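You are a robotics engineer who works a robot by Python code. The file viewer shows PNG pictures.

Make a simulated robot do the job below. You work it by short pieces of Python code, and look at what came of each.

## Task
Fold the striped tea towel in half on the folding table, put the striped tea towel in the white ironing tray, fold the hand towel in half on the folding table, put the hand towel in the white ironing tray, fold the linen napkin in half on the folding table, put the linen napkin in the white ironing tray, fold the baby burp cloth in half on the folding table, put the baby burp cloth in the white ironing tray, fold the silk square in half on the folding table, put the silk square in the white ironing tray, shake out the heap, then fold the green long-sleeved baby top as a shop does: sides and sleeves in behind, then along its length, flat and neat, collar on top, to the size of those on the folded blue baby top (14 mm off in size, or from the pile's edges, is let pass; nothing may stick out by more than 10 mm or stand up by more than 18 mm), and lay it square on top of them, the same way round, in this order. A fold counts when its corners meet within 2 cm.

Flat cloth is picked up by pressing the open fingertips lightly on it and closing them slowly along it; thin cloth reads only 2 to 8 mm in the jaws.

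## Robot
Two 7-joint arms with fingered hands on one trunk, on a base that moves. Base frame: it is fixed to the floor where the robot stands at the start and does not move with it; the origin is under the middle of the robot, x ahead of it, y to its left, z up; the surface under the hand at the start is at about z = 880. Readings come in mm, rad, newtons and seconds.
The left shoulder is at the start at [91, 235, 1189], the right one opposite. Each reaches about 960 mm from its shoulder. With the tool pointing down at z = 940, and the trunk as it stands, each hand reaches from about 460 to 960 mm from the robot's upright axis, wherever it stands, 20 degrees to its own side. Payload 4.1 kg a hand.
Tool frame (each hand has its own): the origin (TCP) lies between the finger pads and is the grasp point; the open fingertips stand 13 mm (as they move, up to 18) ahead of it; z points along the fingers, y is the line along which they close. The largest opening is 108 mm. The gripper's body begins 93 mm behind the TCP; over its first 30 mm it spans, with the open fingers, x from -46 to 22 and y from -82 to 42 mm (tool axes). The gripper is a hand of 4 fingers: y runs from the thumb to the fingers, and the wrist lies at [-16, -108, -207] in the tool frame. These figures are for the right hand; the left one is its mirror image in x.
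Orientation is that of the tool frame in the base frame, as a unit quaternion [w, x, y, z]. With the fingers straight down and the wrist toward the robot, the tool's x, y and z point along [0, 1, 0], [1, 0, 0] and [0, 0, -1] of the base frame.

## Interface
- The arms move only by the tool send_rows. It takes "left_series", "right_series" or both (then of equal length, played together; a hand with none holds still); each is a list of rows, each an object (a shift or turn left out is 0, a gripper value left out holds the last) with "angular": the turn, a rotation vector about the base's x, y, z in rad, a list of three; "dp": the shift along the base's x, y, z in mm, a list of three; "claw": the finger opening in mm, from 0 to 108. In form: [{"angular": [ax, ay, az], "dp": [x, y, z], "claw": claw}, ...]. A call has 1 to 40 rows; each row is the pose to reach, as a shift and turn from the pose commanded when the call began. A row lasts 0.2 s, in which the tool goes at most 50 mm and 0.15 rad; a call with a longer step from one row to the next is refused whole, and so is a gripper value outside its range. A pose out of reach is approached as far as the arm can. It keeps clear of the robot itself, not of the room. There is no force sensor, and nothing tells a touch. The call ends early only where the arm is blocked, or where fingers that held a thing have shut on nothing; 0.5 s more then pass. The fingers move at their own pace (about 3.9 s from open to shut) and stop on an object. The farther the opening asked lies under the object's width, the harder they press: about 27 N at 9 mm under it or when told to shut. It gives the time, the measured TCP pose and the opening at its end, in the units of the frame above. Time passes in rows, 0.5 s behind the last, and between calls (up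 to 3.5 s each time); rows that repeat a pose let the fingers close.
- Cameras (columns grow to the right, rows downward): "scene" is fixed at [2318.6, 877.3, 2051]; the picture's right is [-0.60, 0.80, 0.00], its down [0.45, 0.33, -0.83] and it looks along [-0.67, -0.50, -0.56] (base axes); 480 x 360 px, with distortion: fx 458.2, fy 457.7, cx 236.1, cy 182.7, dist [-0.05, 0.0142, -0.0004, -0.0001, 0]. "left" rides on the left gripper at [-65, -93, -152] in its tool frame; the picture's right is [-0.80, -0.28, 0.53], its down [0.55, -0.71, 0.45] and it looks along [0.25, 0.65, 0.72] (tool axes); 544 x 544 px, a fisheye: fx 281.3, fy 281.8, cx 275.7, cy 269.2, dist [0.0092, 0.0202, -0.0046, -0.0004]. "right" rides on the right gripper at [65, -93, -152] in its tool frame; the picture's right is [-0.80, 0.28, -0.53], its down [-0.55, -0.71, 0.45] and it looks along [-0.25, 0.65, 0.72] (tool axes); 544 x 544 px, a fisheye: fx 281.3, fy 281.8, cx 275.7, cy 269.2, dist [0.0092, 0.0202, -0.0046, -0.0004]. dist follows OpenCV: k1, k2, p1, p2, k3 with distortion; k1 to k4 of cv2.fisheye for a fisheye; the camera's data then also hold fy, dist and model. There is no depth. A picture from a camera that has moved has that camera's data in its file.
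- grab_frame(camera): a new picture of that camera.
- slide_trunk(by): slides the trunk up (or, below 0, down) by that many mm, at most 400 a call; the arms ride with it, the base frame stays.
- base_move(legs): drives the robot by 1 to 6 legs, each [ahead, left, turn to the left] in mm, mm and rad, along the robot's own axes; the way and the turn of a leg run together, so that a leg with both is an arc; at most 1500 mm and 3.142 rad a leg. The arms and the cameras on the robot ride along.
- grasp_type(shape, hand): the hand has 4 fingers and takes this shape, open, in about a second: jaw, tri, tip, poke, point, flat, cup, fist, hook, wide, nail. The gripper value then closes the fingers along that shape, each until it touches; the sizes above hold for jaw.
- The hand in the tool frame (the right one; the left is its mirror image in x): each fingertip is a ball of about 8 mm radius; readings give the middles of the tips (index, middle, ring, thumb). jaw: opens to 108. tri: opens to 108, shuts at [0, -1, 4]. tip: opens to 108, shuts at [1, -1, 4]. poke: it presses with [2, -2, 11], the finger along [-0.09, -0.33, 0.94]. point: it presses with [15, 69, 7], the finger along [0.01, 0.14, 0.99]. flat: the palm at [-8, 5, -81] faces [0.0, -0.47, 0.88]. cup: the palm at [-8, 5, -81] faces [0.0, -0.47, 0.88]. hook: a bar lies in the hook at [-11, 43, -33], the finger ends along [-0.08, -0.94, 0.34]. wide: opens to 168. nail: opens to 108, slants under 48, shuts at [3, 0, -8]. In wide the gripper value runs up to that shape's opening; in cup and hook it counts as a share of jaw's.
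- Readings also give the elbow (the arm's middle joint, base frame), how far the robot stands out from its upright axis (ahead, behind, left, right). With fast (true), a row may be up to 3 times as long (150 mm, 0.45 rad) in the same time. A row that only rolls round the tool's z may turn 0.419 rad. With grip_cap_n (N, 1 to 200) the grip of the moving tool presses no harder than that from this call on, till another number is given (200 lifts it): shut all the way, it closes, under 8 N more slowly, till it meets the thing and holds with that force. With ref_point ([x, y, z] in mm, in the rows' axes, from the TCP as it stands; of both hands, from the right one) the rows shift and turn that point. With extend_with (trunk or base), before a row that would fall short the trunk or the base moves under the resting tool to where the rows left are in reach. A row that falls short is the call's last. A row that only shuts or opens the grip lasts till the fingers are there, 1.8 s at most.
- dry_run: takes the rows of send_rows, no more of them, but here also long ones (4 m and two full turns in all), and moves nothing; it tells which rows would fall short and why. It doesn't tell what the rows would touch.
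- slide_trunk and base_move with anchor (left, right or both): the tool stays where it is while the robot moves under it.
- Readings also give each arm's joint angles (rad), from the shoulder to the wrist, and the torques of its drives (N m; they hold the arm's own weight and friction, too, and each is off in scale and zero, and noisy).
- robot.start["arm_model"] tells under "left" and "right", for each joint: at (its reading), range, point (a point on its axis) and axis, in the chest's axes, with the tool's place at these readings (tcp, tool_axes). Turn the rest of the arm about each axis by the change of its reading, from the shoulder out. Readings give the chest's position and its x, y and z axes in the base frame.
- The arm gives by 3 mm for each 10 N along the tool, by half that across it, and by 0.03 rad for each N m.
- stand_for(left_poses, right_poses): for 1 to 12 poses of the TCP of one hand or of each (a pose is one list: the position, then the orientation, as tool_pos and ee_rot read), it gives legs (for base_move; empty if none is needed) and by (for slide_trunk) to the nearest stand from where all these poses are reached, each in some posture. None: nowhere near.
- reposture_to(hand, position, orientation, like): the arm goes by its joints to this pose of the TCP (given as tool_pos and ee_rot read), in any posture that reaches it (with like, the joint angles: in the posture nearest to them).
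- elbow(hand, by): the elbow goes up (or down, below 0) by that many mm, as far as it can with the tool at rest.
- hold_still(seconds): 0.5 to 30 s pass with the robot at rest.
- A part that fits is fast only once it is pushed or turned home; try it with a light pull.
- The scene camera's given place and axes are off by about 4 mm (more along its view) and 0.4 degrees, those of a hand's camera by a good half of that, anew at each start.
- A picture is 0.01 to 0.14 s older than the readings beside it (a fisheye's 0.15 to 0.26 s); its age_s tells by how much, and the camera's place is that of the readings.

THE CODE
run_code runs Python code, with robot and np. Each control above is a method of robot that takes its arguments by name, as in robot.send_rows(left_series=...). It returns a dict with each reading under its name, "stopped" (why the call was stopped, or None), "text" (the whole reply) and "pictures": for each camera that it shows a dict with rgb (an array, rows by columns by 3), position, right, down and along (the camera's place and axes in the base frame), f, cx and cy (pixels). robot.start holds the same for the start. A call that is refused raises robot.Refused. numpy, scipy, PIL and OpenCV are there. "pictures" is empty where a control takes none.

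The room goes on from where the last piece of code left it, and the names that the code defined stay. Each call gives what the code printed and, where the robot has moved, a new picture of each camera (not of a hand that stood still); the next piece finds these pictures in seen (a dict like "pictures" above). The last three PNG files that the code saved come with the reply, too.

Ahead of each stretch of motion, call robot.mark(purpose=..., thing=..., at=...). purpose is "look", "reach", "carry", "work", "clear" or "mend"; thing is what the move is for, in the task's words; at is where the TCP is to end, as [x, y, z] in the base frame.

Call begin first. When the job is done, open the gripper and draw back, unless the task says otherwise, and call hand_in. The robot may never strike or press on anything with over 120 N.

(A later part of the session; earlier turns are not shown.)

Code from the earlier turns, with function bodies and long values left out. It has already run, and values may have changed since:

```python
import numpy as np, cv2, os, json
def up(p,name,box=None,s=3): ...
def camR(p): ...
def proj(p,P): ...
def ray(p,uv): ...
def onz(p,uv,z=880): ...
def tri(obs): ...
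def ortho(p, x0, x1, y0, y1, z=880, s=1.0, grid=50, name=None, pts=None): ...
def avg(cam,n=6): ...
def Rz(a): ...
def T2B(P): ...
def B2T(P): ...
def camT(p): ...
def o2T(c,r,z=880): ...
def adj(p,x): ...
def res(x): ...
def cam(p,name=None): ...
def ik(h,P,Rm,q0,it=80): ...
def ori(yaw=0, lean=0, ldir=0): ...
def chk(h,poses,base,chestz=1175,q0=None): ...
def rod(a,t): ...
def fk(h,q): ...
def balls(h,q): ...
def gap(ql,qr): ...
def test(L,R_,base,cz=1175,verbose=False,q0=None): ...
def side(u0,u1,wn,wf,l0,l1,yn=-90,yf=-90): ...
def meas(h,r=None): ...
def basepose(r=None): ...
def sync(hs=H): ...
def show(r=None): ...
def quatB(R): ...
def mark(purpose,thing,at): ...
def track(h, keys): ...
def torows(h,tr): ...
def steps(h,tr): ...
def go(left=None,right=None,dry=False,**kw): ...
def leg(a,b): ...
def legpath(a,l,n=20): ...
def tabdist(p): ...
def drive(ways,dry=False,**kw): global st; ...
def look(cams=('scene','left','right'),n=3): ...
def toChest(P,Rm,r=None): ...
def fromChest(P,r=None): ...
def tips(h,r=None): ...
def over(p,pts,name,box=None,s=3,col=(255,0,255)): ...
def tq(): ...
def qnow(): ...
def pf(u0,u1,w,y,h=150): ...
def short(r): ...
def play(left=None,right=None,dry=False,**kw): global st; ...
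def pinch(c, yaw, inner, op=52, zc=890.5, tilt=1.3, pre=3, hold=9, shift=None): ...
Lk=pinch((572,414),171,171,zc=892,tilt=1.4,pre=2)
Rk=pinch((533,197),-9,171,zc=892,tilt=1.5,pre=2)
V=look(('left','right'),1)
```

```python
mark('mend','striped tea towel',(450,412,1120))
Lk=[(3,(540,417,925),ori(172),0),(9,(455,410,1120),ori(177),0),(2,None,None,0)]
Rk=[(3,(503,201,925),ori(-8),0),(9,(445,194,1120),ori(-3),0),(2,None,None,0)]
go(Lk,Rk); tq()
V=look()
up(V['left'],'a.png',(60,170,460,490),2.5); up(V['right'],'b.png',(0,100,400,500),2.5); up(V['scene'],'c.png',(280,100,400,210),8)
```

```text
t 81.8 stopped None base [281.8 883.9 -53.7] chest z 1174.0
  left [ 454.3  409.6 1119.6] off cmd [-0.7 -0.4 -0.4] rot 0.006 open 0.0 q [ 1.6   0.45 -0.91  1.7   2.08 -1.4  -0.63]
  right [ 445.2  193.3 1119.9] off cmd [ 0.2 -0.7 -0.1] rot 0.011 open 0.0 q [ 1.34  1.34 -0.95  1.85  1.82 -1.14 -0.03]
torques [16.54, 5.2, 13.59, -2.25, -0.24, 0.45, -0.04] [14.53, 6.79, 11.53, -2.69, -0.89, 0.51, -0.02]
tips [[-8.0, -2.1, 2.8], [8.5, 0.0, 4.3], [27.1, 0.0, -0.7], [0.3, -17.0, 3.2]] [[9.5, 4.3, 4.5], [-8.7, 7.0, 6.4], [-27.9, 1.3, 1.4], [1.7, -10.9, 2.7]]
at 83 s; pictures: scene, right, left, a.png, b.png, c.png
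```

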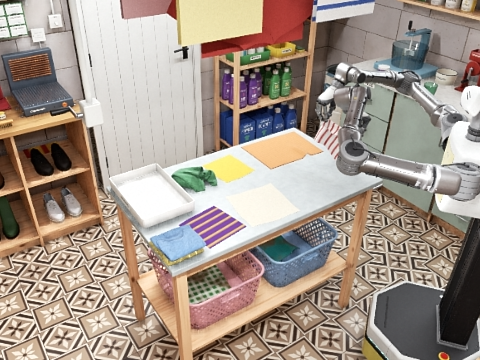

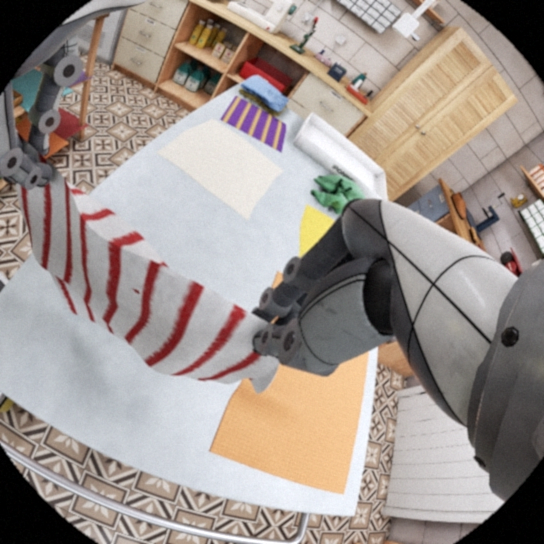

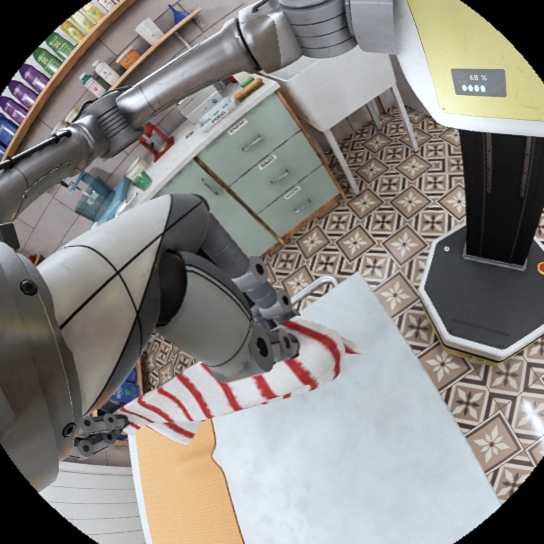

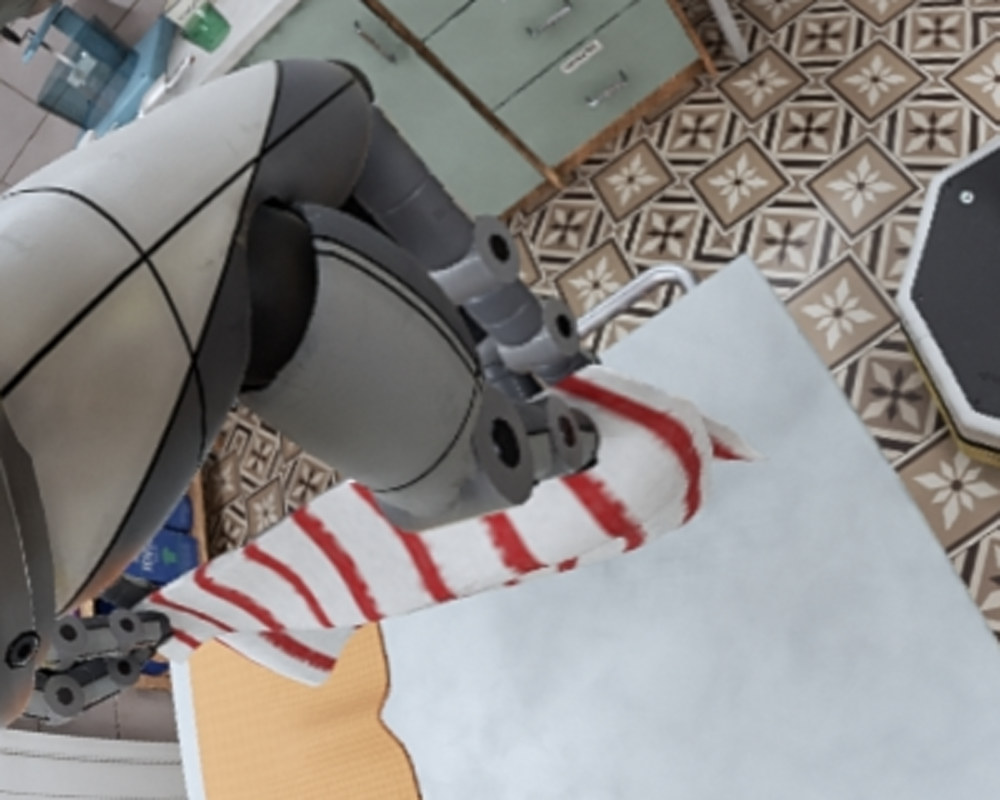

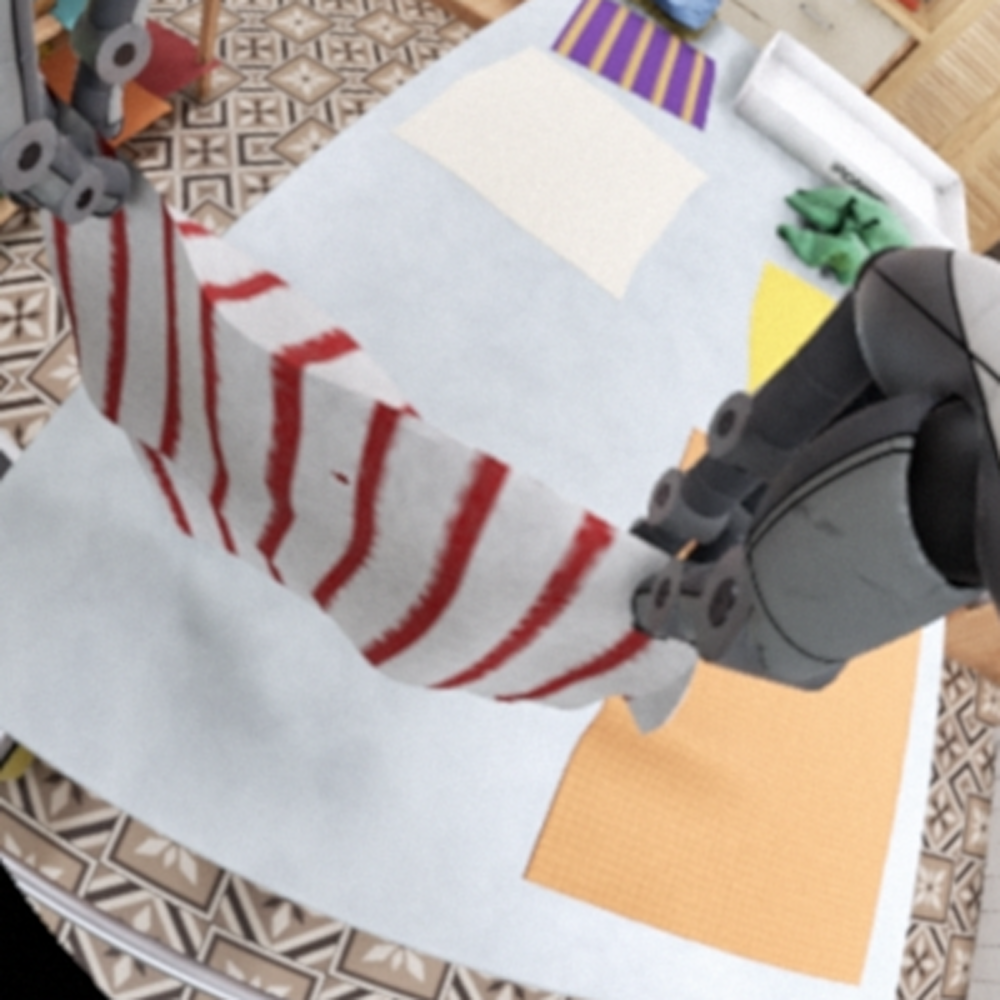

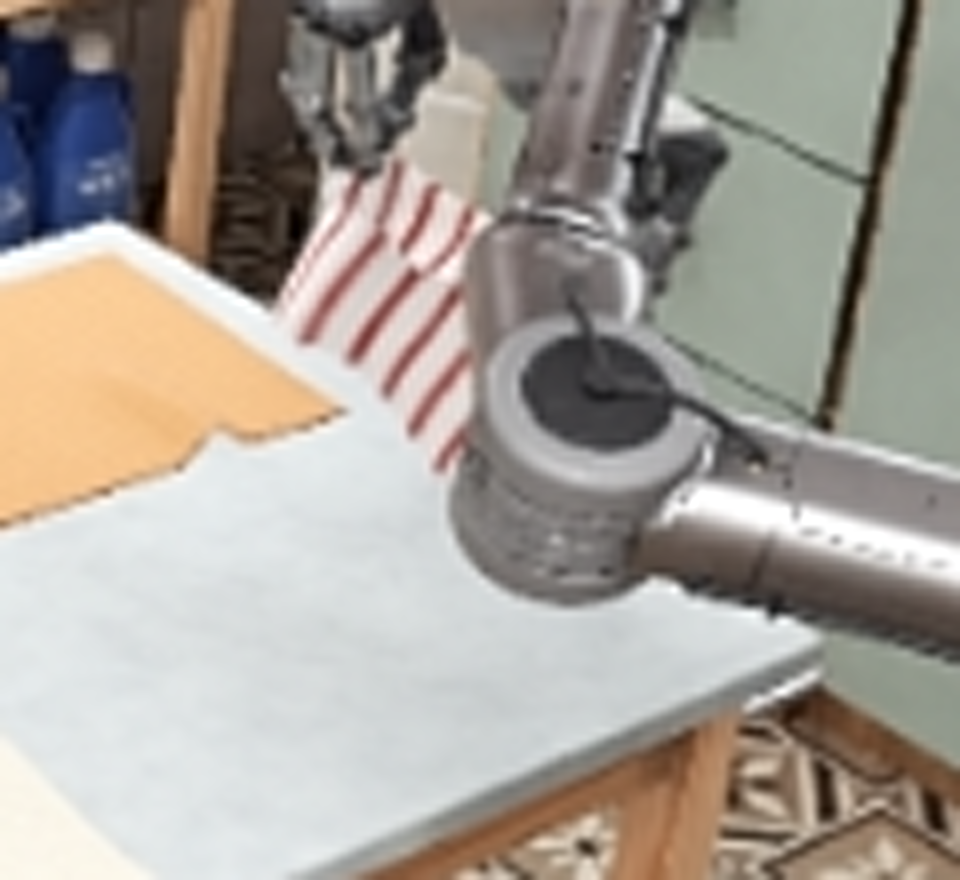

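```python
def px(x,y,x0,y0,s): return (x0+x/s-.5,y0+y/s-.5)
print(tri([(V['scene'],px(272,318,280,100,8)),(V['left'],px(322,685,60,170,2.5)),(V['right'],px(645,730,0,100,2.5))]))
print(tri([(V['scene'],px(272,318,280,100,8)),(V['left'],px(322,685,60,170,2.5))]))
for z in(930,960,990): print(z,onz(V['left'],px(765,458,60,170,2.5),z).round(),onz(V['scene'],px(440,470,280,100,8),z).round(),onz(V['scene'],px(305,343,280,100,8),z).round())
st=robot.hold_still(seconds=0.5)
V=look()
up(V['left'],'a.png',(60,170,460,490),2.5); up(V['right'],'b.png',(0,100,400,500),2.5); up(V['scene'],'c.png',(280,100,400,210),8)
```

```text
(array([441.81161729, 126.42893359, 972.16486704]), [6.4, 10.4, 6.2])
(array([451.55728094, 144.29621244, 983.40243969]), [5.9, 5.9])
930 [439. 425. 930.] [422. 266. 930.] [378. 100. 930.]
960 [449. 429. 960.] [462. 301. 960.] [420. 139. 960.]
990 [459. 433. 990.] [502. 336. 990.] [461. 179. 990.]
at 84 s; pictures: scene, a.png, b.png, c.png
```

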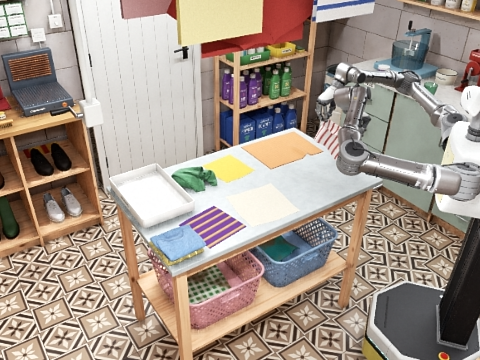

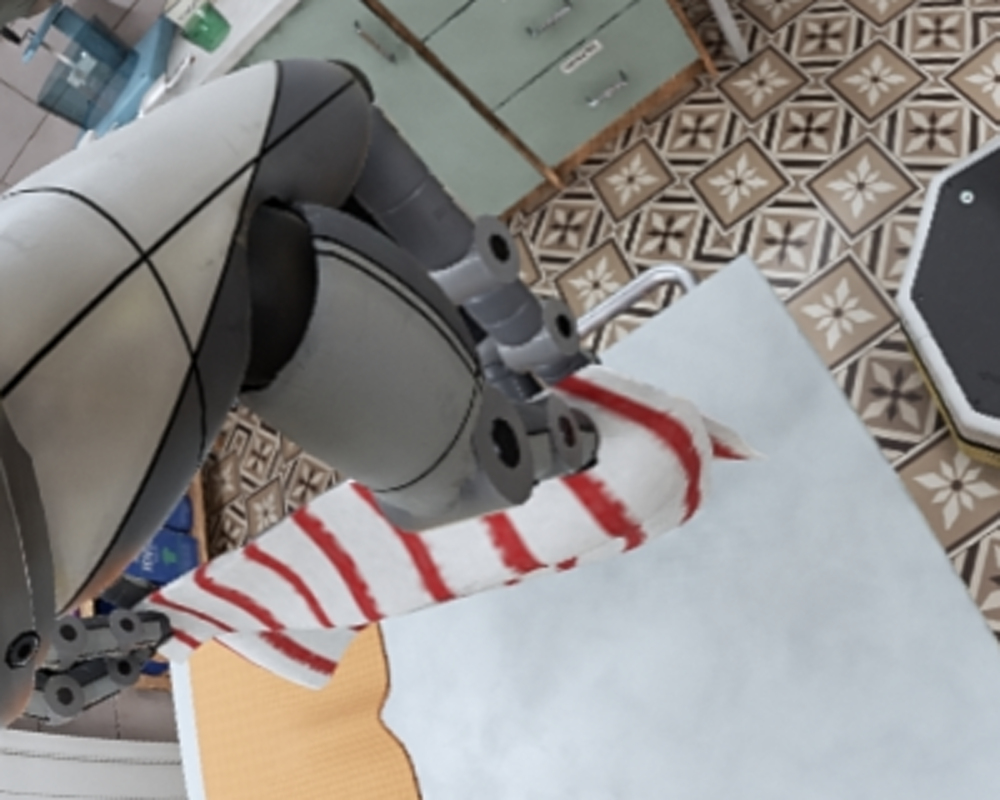

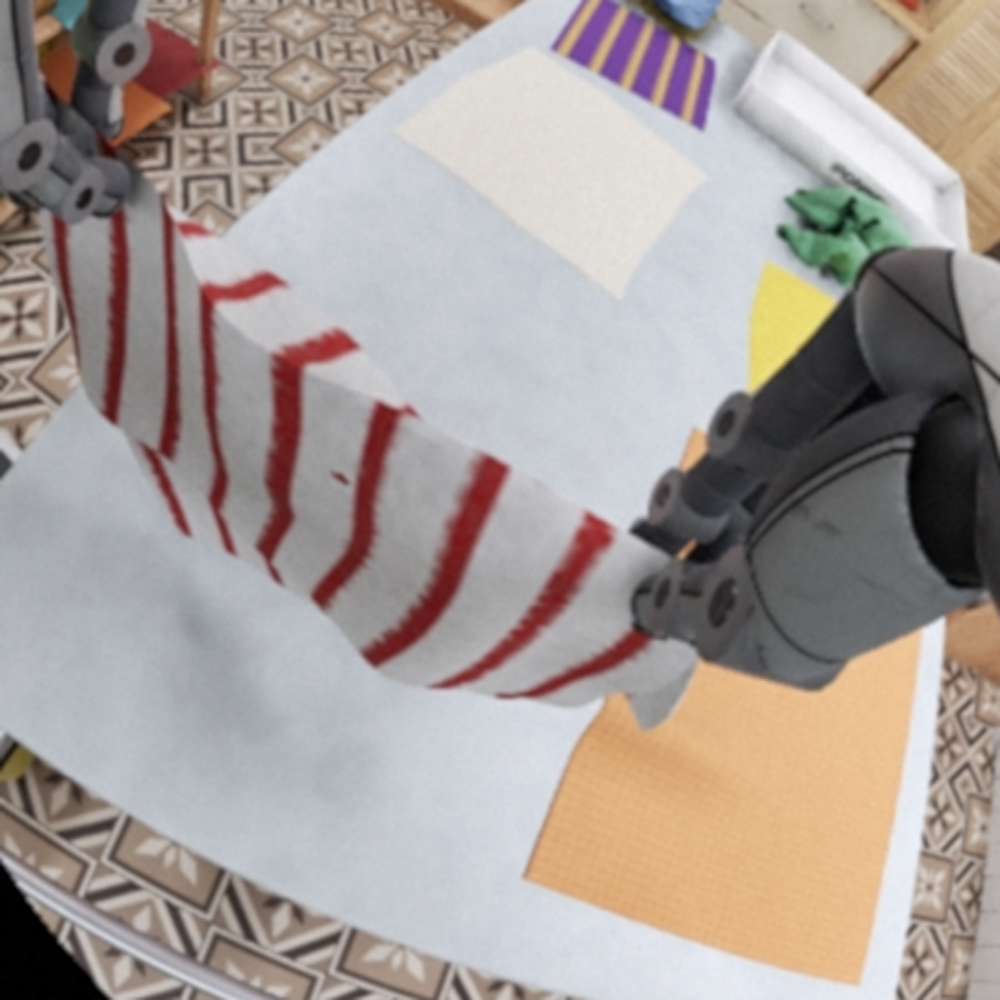

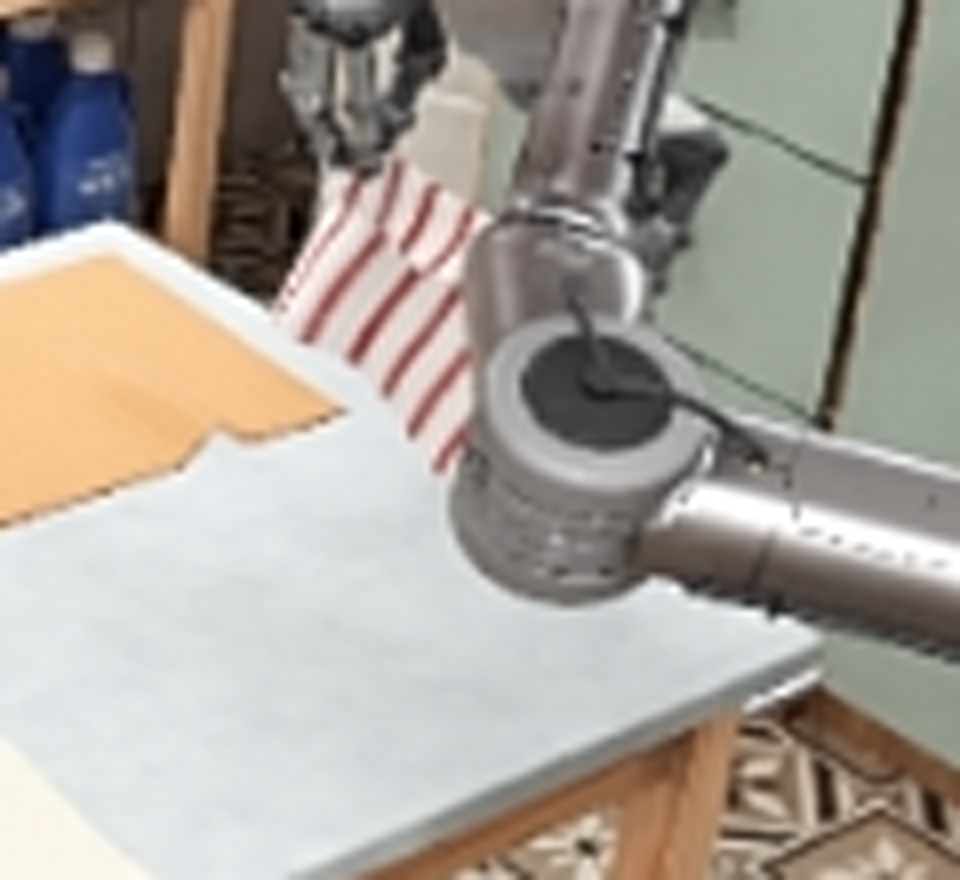

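```python
mark('work','striped tea towel',(675,415,894))
def lay(w,yaw,u0=455,u1=675,zt=1038,zc=893.5):
    return [(4,(u0+12,w,zt+12),ori(yaw),0),(4,(u0+85,w,zt-40),None,0),(5,(u1-45,w,zc+32),None,0),(4,(u1,w,zc),ori(yaw,1.4,yaw+180),0)]
go(lay(415,180),lay(200,0)); tq()
V=look()
ortho(V['left'],440,820,100,480,z=884,s=2.3,grid=20,name='a.png',pts=list(tips('right'))+list(tips('left')))
ortho(V['right'],440,820,100,480,z=884,s=2.3,grid=20,name='b.png',pts=list(tips('right'))+list(tips('left')))
up(V['left'],'c.png',(100,120,400,470),3)
```

```text
t 87.5 stopped None base [281.7 884.  -53.7] chest z 1174.4
  left [673.9 416.6 895.3] off cmd [-1.1  1.6  1.8] rot 0.006 open 0.0 q [ 1.22  0.64 -1.03  1.51  1.96 -1.41 -1.18]
  right [675.5 200.1 900.9] off cmd [0.5 0.1 7.4] rot 0.005 open 0.0 q [ 1.26  0.7  -1.17  1.35  1.46 -0.86 -0.08]
torques [17.03, 5.3, 10.43, -0.17, -0.57, -0.19, -0.03] [13.34, 3.86, 4.21, -0.24, -0.46, 0.05, -0.1]
tips [[-8.0, -2.1, 2.8], [8.5, 0.0, 4.3], [27.1, 0.0, -0.7], [0.3, -17.0, 3.2]] [[8.9, 5.0, 5.2], [-9.8, 6.1, 6.1], [-27.9, 1.3, 1.4], [1.7, -10.9, 2.7]]
at 87 s; pictures: scene, right, left, a.png, b.png, c.png
```

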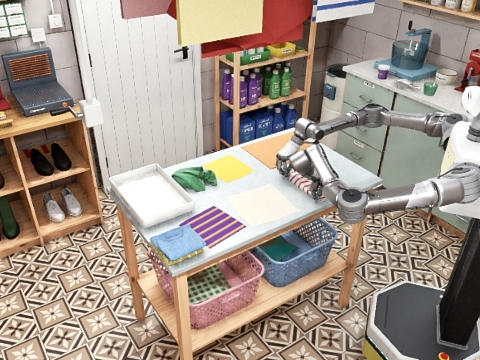

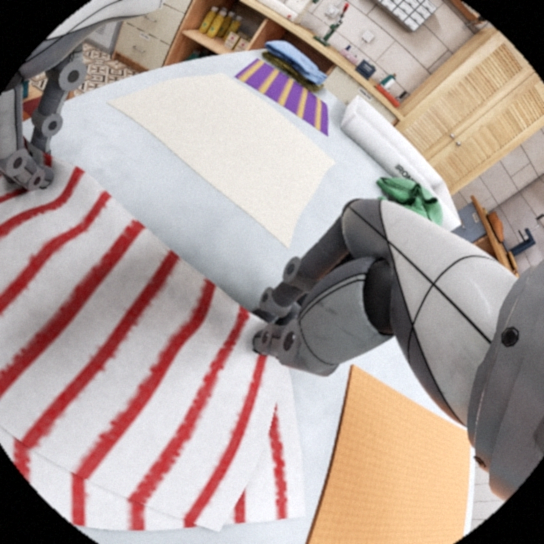

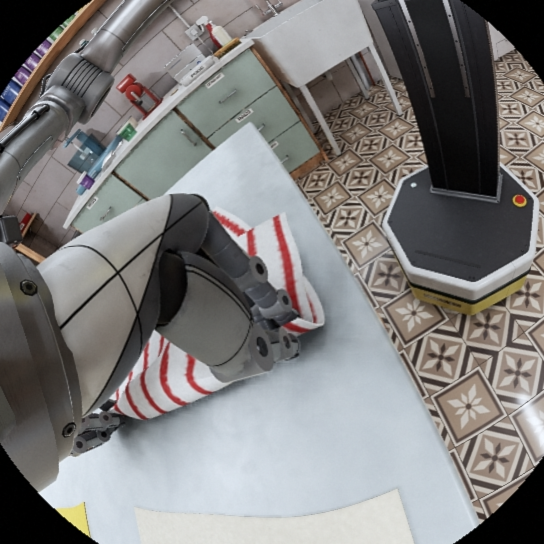

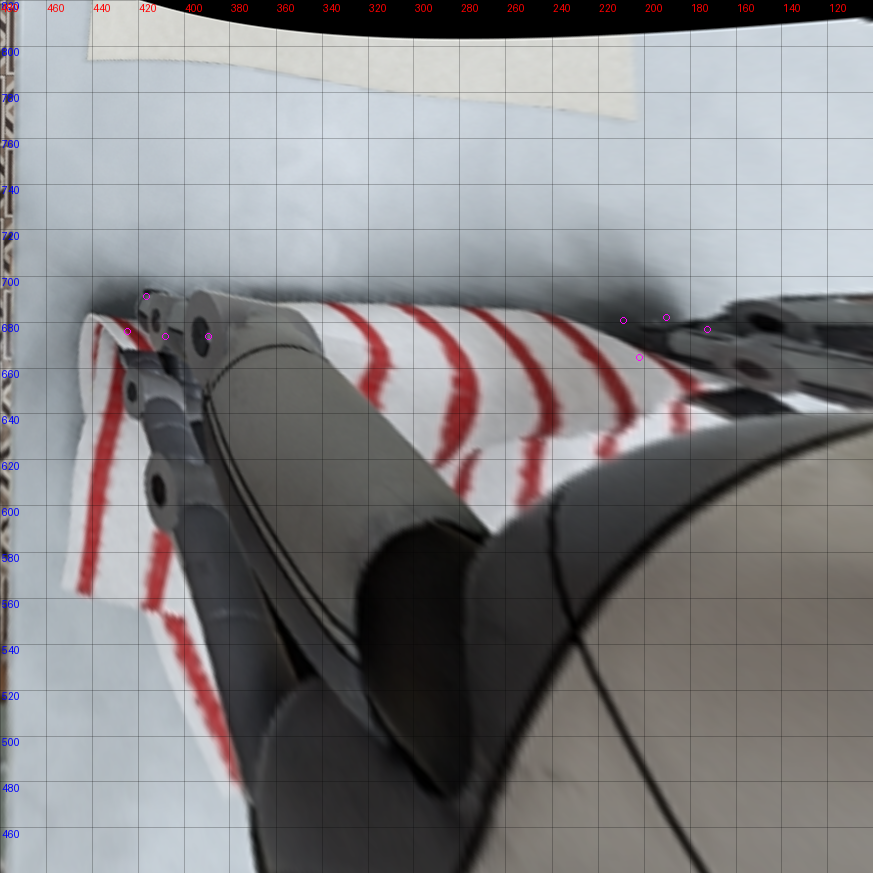

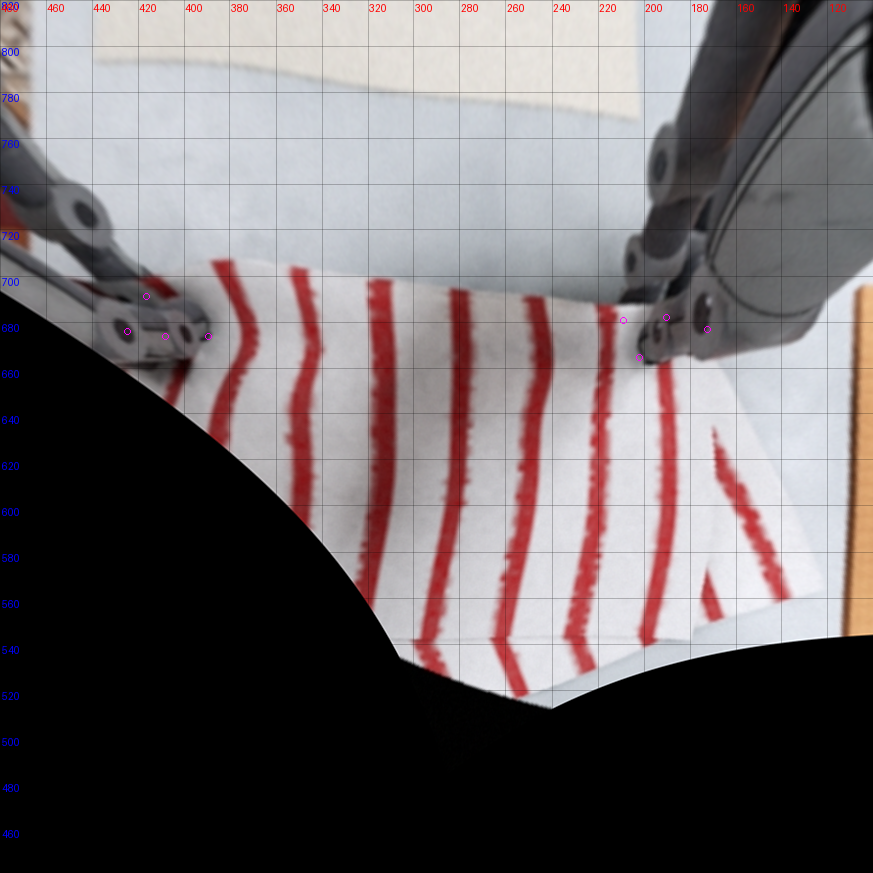

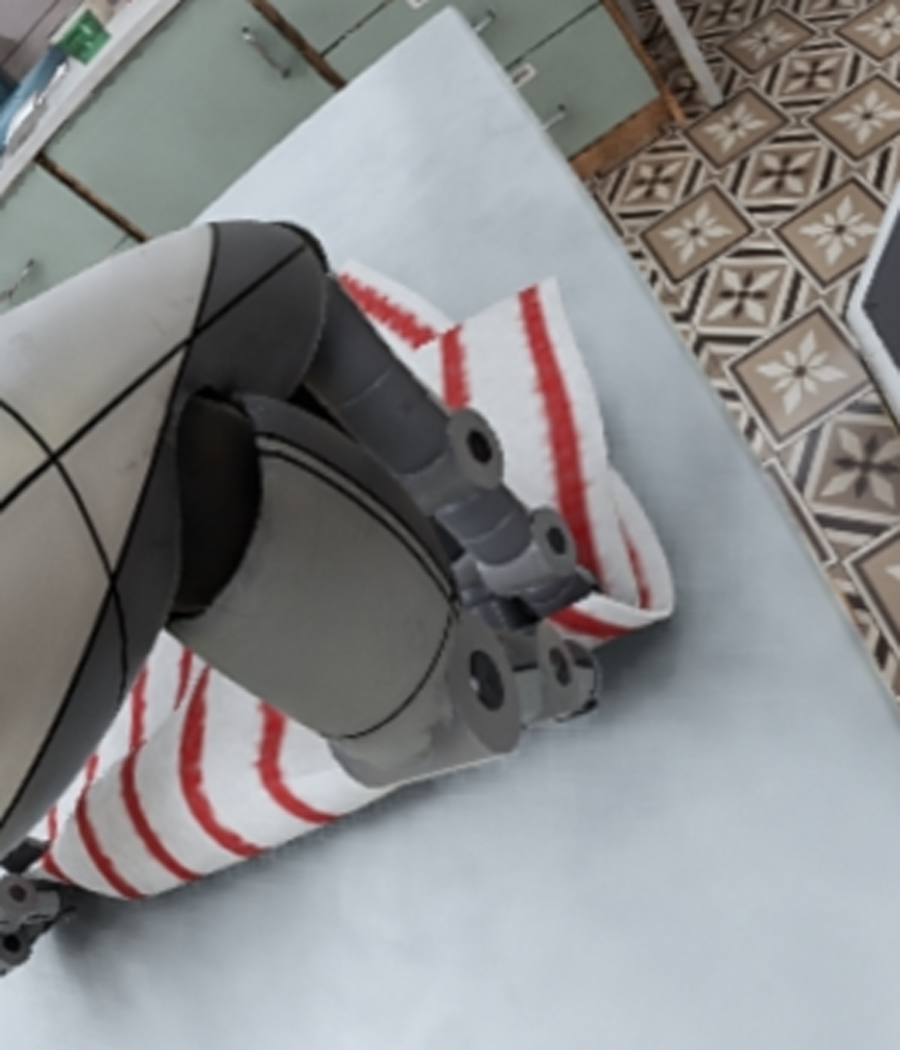

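```python
mark('mend','striped tea towel',(596,420,935))
Lk=[(1,(675,415,901),None,0),(5,(672,415,906),None,36),(3,(660,416,945),None,52),(4,(600,420,940),ori(176),54)]
Rk=[(1,(675,200,905),None,0),(5,(672,200,909),None,36),(3,(660,202,945),None,52),(4,(585,208,940),ori(0),54)]
go(Lk,Rk); tq()
V=look()
ortho(V['left'],440,820,100,480,z=884,s=2.3,grid=20,name='a.png',pts=list(tips('right'))+list(tips('left')))
ortho(V['right'],440,820,100,480,z=884,s=2.3,grid=20,name='b.png',pts=list(tips('right'))+list(tips('left')))
ortho(V['scene'],440,820,100,480,z=884,s=2.3,grid=20,name='c.png')
```

```text
t 91.2 stopped None base [281.8 883.9 -53.7] chest z 1174.1
  left [599.8 420.1 939.8] off cmd [-0.2  0.1 -0.2] rot 0.004 open 52.7 q [ 1.29  0.6  -1.03  1.67  1.96 -1.39 -1.02]
  right [585.7 207.7 939.7] off cmd [ 0.7 -0.3 -0.3] rot 0.002 open 51.8 q [ 1.22  0.96 -1.14  1.68  1.47 -0.91  0.02]
torques [17.21, 4.71, 13.3, 1.15, -0.06, 0.21, 0.01] [17.93, 7.13, 12.56, 0.79, -0.92, 0.59, 0.07]
tips [[-8.4, 33.9, 4.3], [9.9, 34.0, 4.1], [28.2, 35.2, 1.0], [2.7, -35.1, 3.5]] [[8.5, 34.5, 3.9], [-10.2, 35.5, 4.1], [-27.5, 35.3, -0.1], [-3.4, -35.5, 3.4]]
at 91 s; pictures: scene, right, left, a.png, b.png, c.png
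```

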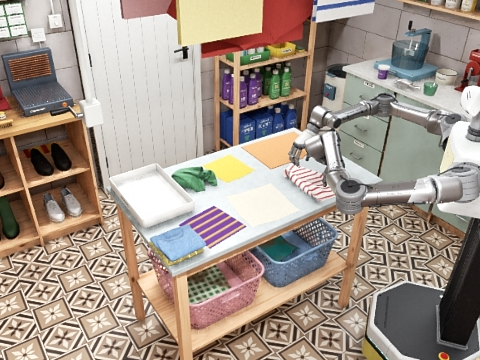

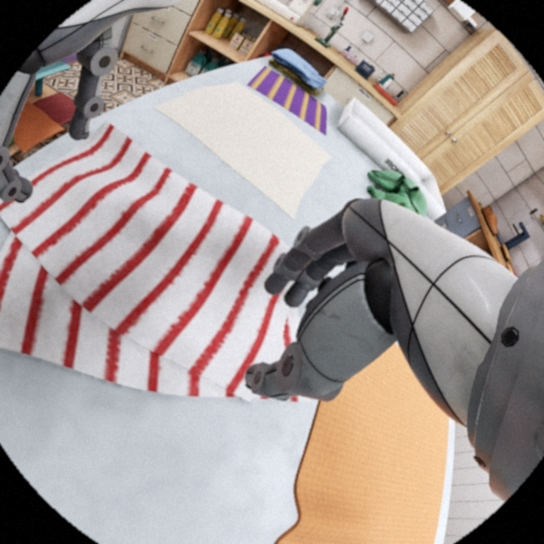

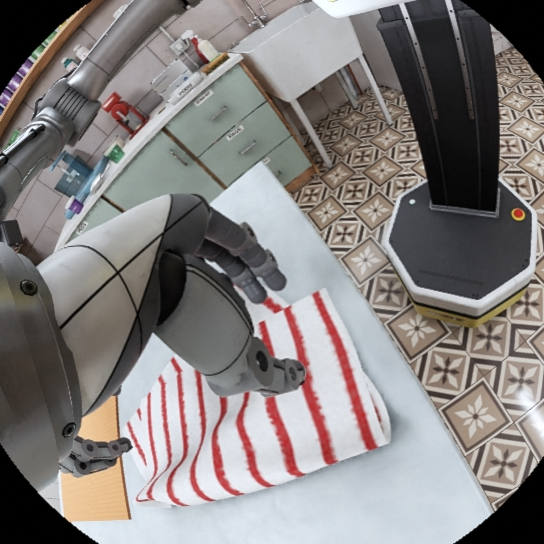

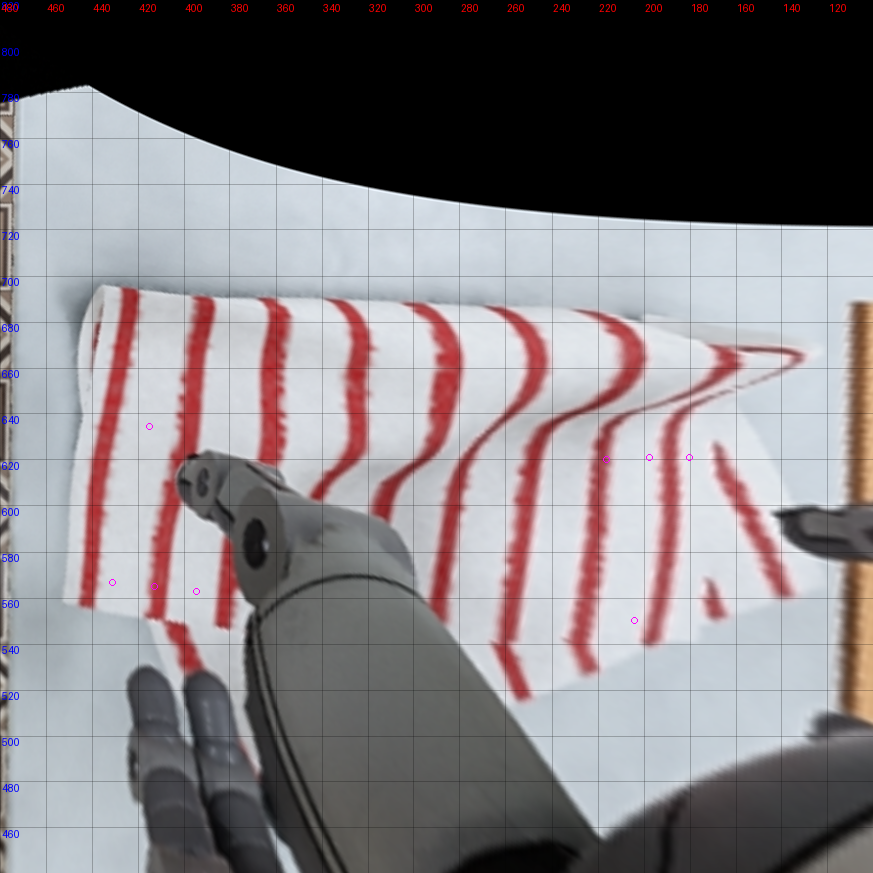

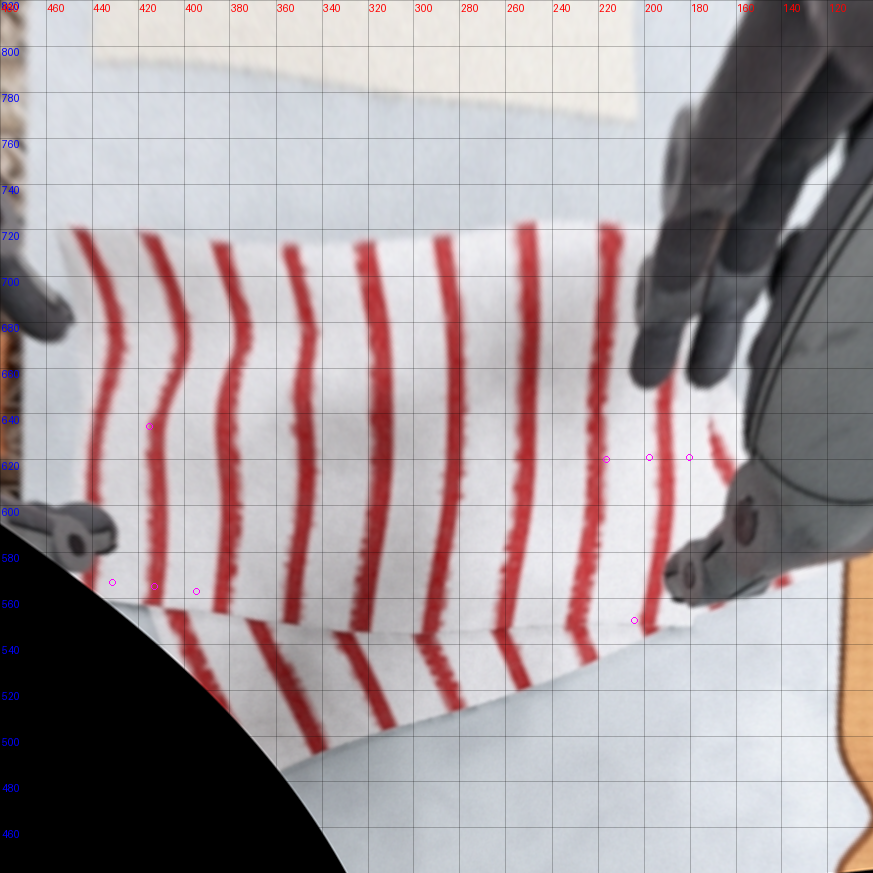

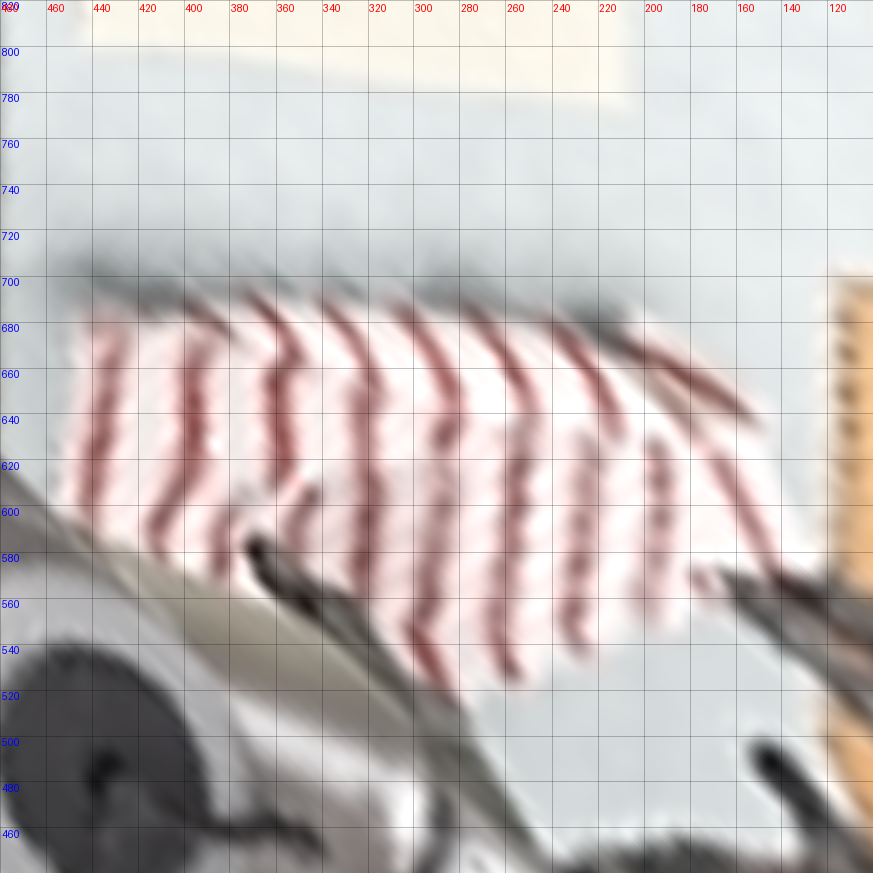

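```python
mark('mend','striped tea towel',(595,424,892))
Lk=pinch((595,424),177,0,zc=891.5,tilt=0.8); Rk=pinch((583,206),0,0,zc=891.5,tilt=1.0)
go(Lk,Rk); tq()
V=look(('left','right'),1)
up(V['left'],'a.png',(100,200,400,520),3); up(V['right'],'b.png',(0,100,400,500),2.5)
Lk=[(3,(625,420,930),ori(180),0),(10,(690,414,1265),None,0)]
Rk=[(3,(615,204,930),ori(0),0),(10,(690,200,1265),None,0)]
go(Lk,Rk,dry=True);
```

```text
t 95.2 stopped None base [281.8 883.9 -53.7] chest z 1175.1
  left [618.6 423.7 895. ] off cmd [-1.4 -0.3  3.5] rot 0.005 open 0.0 q [ 1.22  0.61 -1.07  1.63  1.93 -1.36 -1.09]
  right [608.9 206.5 895. ] off cmd [0.9 0.5 3.5] rot 0.003 open 0.0 q [ 1.17  0.87 -1.16  1.59  1.42 -0.85 -0.01]
torques [14.59, 4.93, 8.2, -0.2, -0.67, -0.59, -0.09] [15.45, 6.69, 9.5, 0.12, -0.7, 0.23, -0.05]
tips [[-8.5, 3.7, 4.7], [10.3, 4.9, 1.6], [28.0, 3.5, 1.1], [-0.2, -11.3, 3.1]] [[8.2, 0.0, 3.4], [-9.8, 0.2, 2.4], [-27.5, 0.7, 1.1], [0.0, -15.3, 3.1]]
steps {'left': (np.float64(48.9), np.float64(0.018)), 'right': (np.float64(49.1), np.float64(0.006))} rows 13
every row is in reach
left fingertips at the last pose, as now bent (base frame): [[785.0, 182.0, 1260.0], [777.0, 166.0, 1262.0], [774.0, 148.0, 1264.0], [797.0, 170.0, 1262.0]]
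right fingertips at the last pose, as now bent (base frame): [[720.0, -22.0, 1262.0], [715.0, -38.0, 1262.0], [710.0, -56.0, 1264.0], [703.0, -25.0, 1262.0]]
at 95 s; pictures: scene, right, left, a.png, b.png
```

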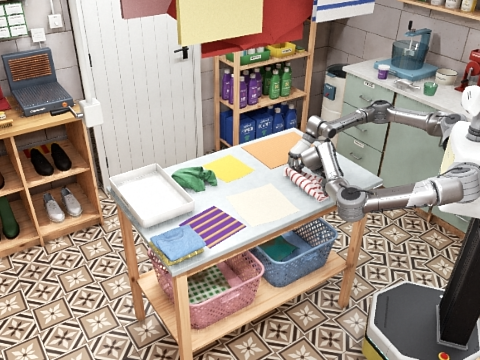

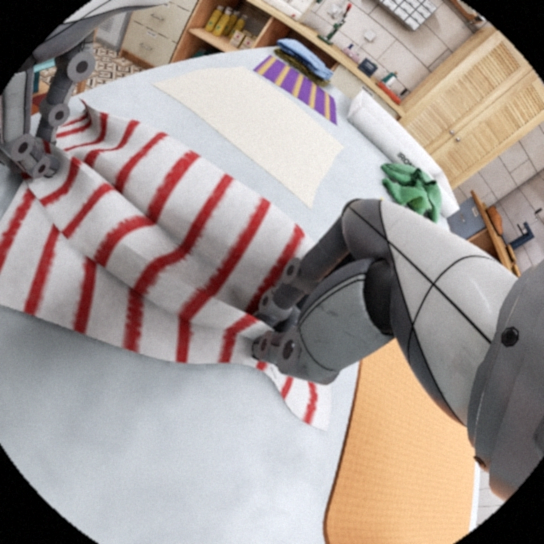

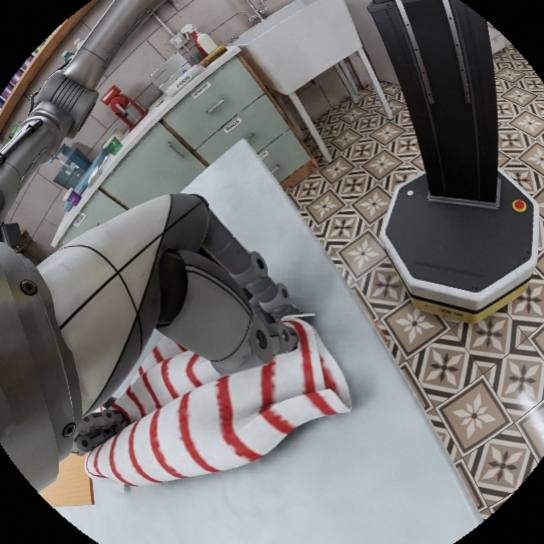

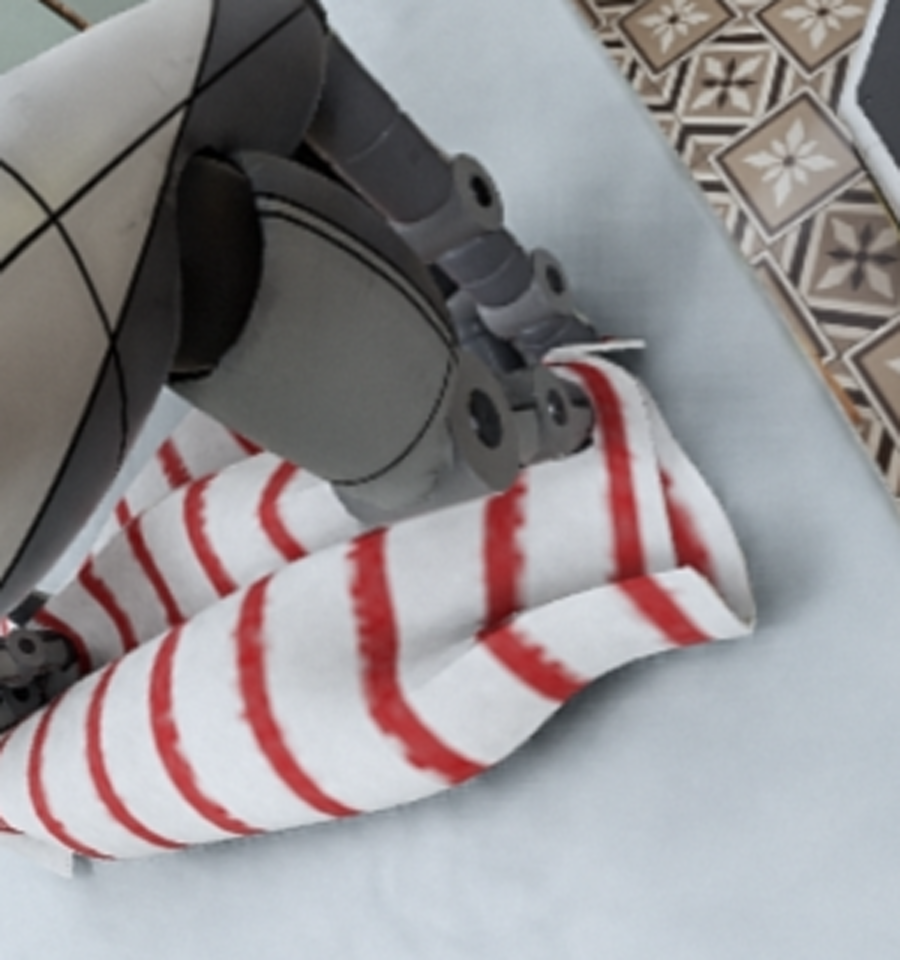

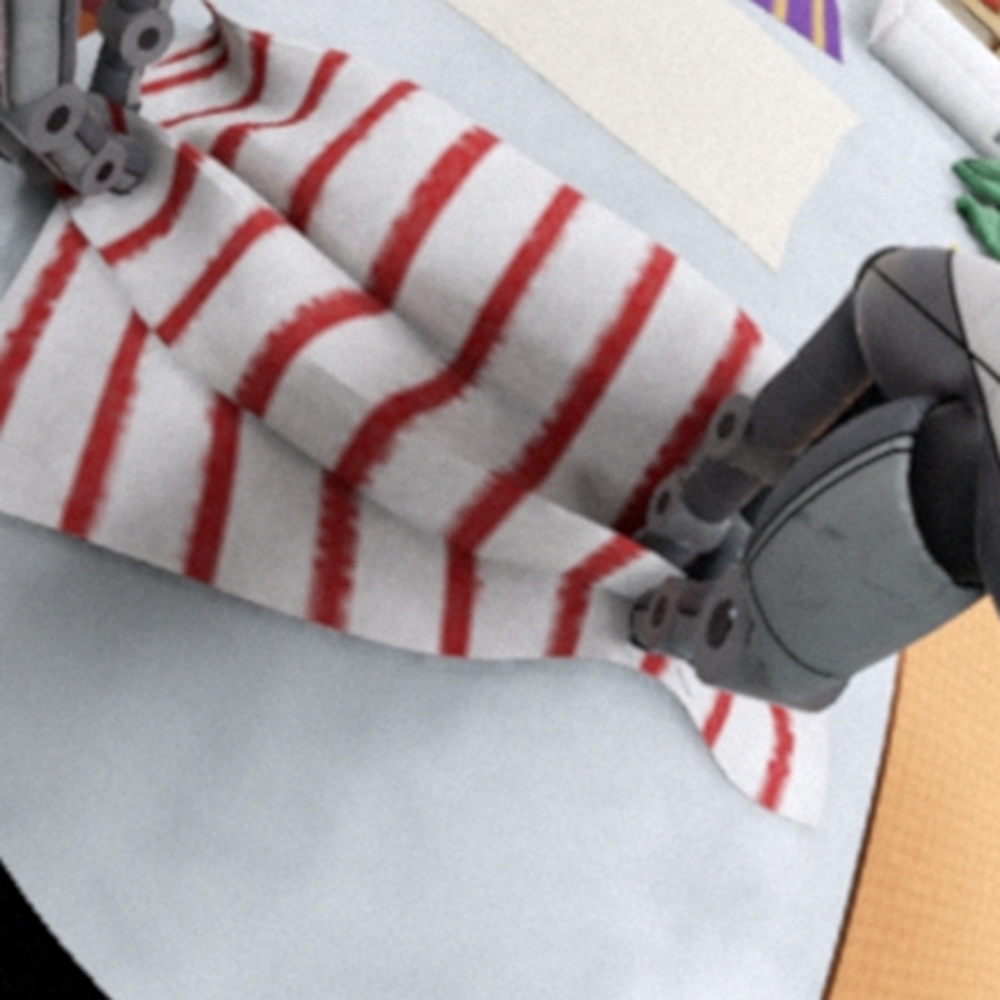

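```python
go([(3,(622,421,930),ori(180),0),(4,(640,418,1030),None,0)],[(3,(612,205,930),ori(0),0),(4,(635,204,1030),None,0)])
V=look()
up(V['left'],'a.png',(60,170,460,490),2.5); up(V['right'],'b.png',(0,100,400,520),2.3); up(V['scene'],'c.png',(260,110,380,220),8)
```

```text
t 98.0 stopped None base [281.8 883.9 -53.7] chest z 1168.9
  left [ 639.3  418.7 1029.2] off cmd [-0.7  0.7 -0.8] rot 0.005 open 0.0 q [ 1.41  0.7  -0.96  1.62  2.1  -1.48 -0.97]
  right [ 635.   203.2 1030.4] off cmd [ 0.  -0.8  0.4] rot 0.004 open 0.0 q [ 1.4   0.87 -1.09  1.53  1.58 -1.05 -0.  ]
at 99 s; pictures: scene, right, left, a.png, b.png, c.png
```

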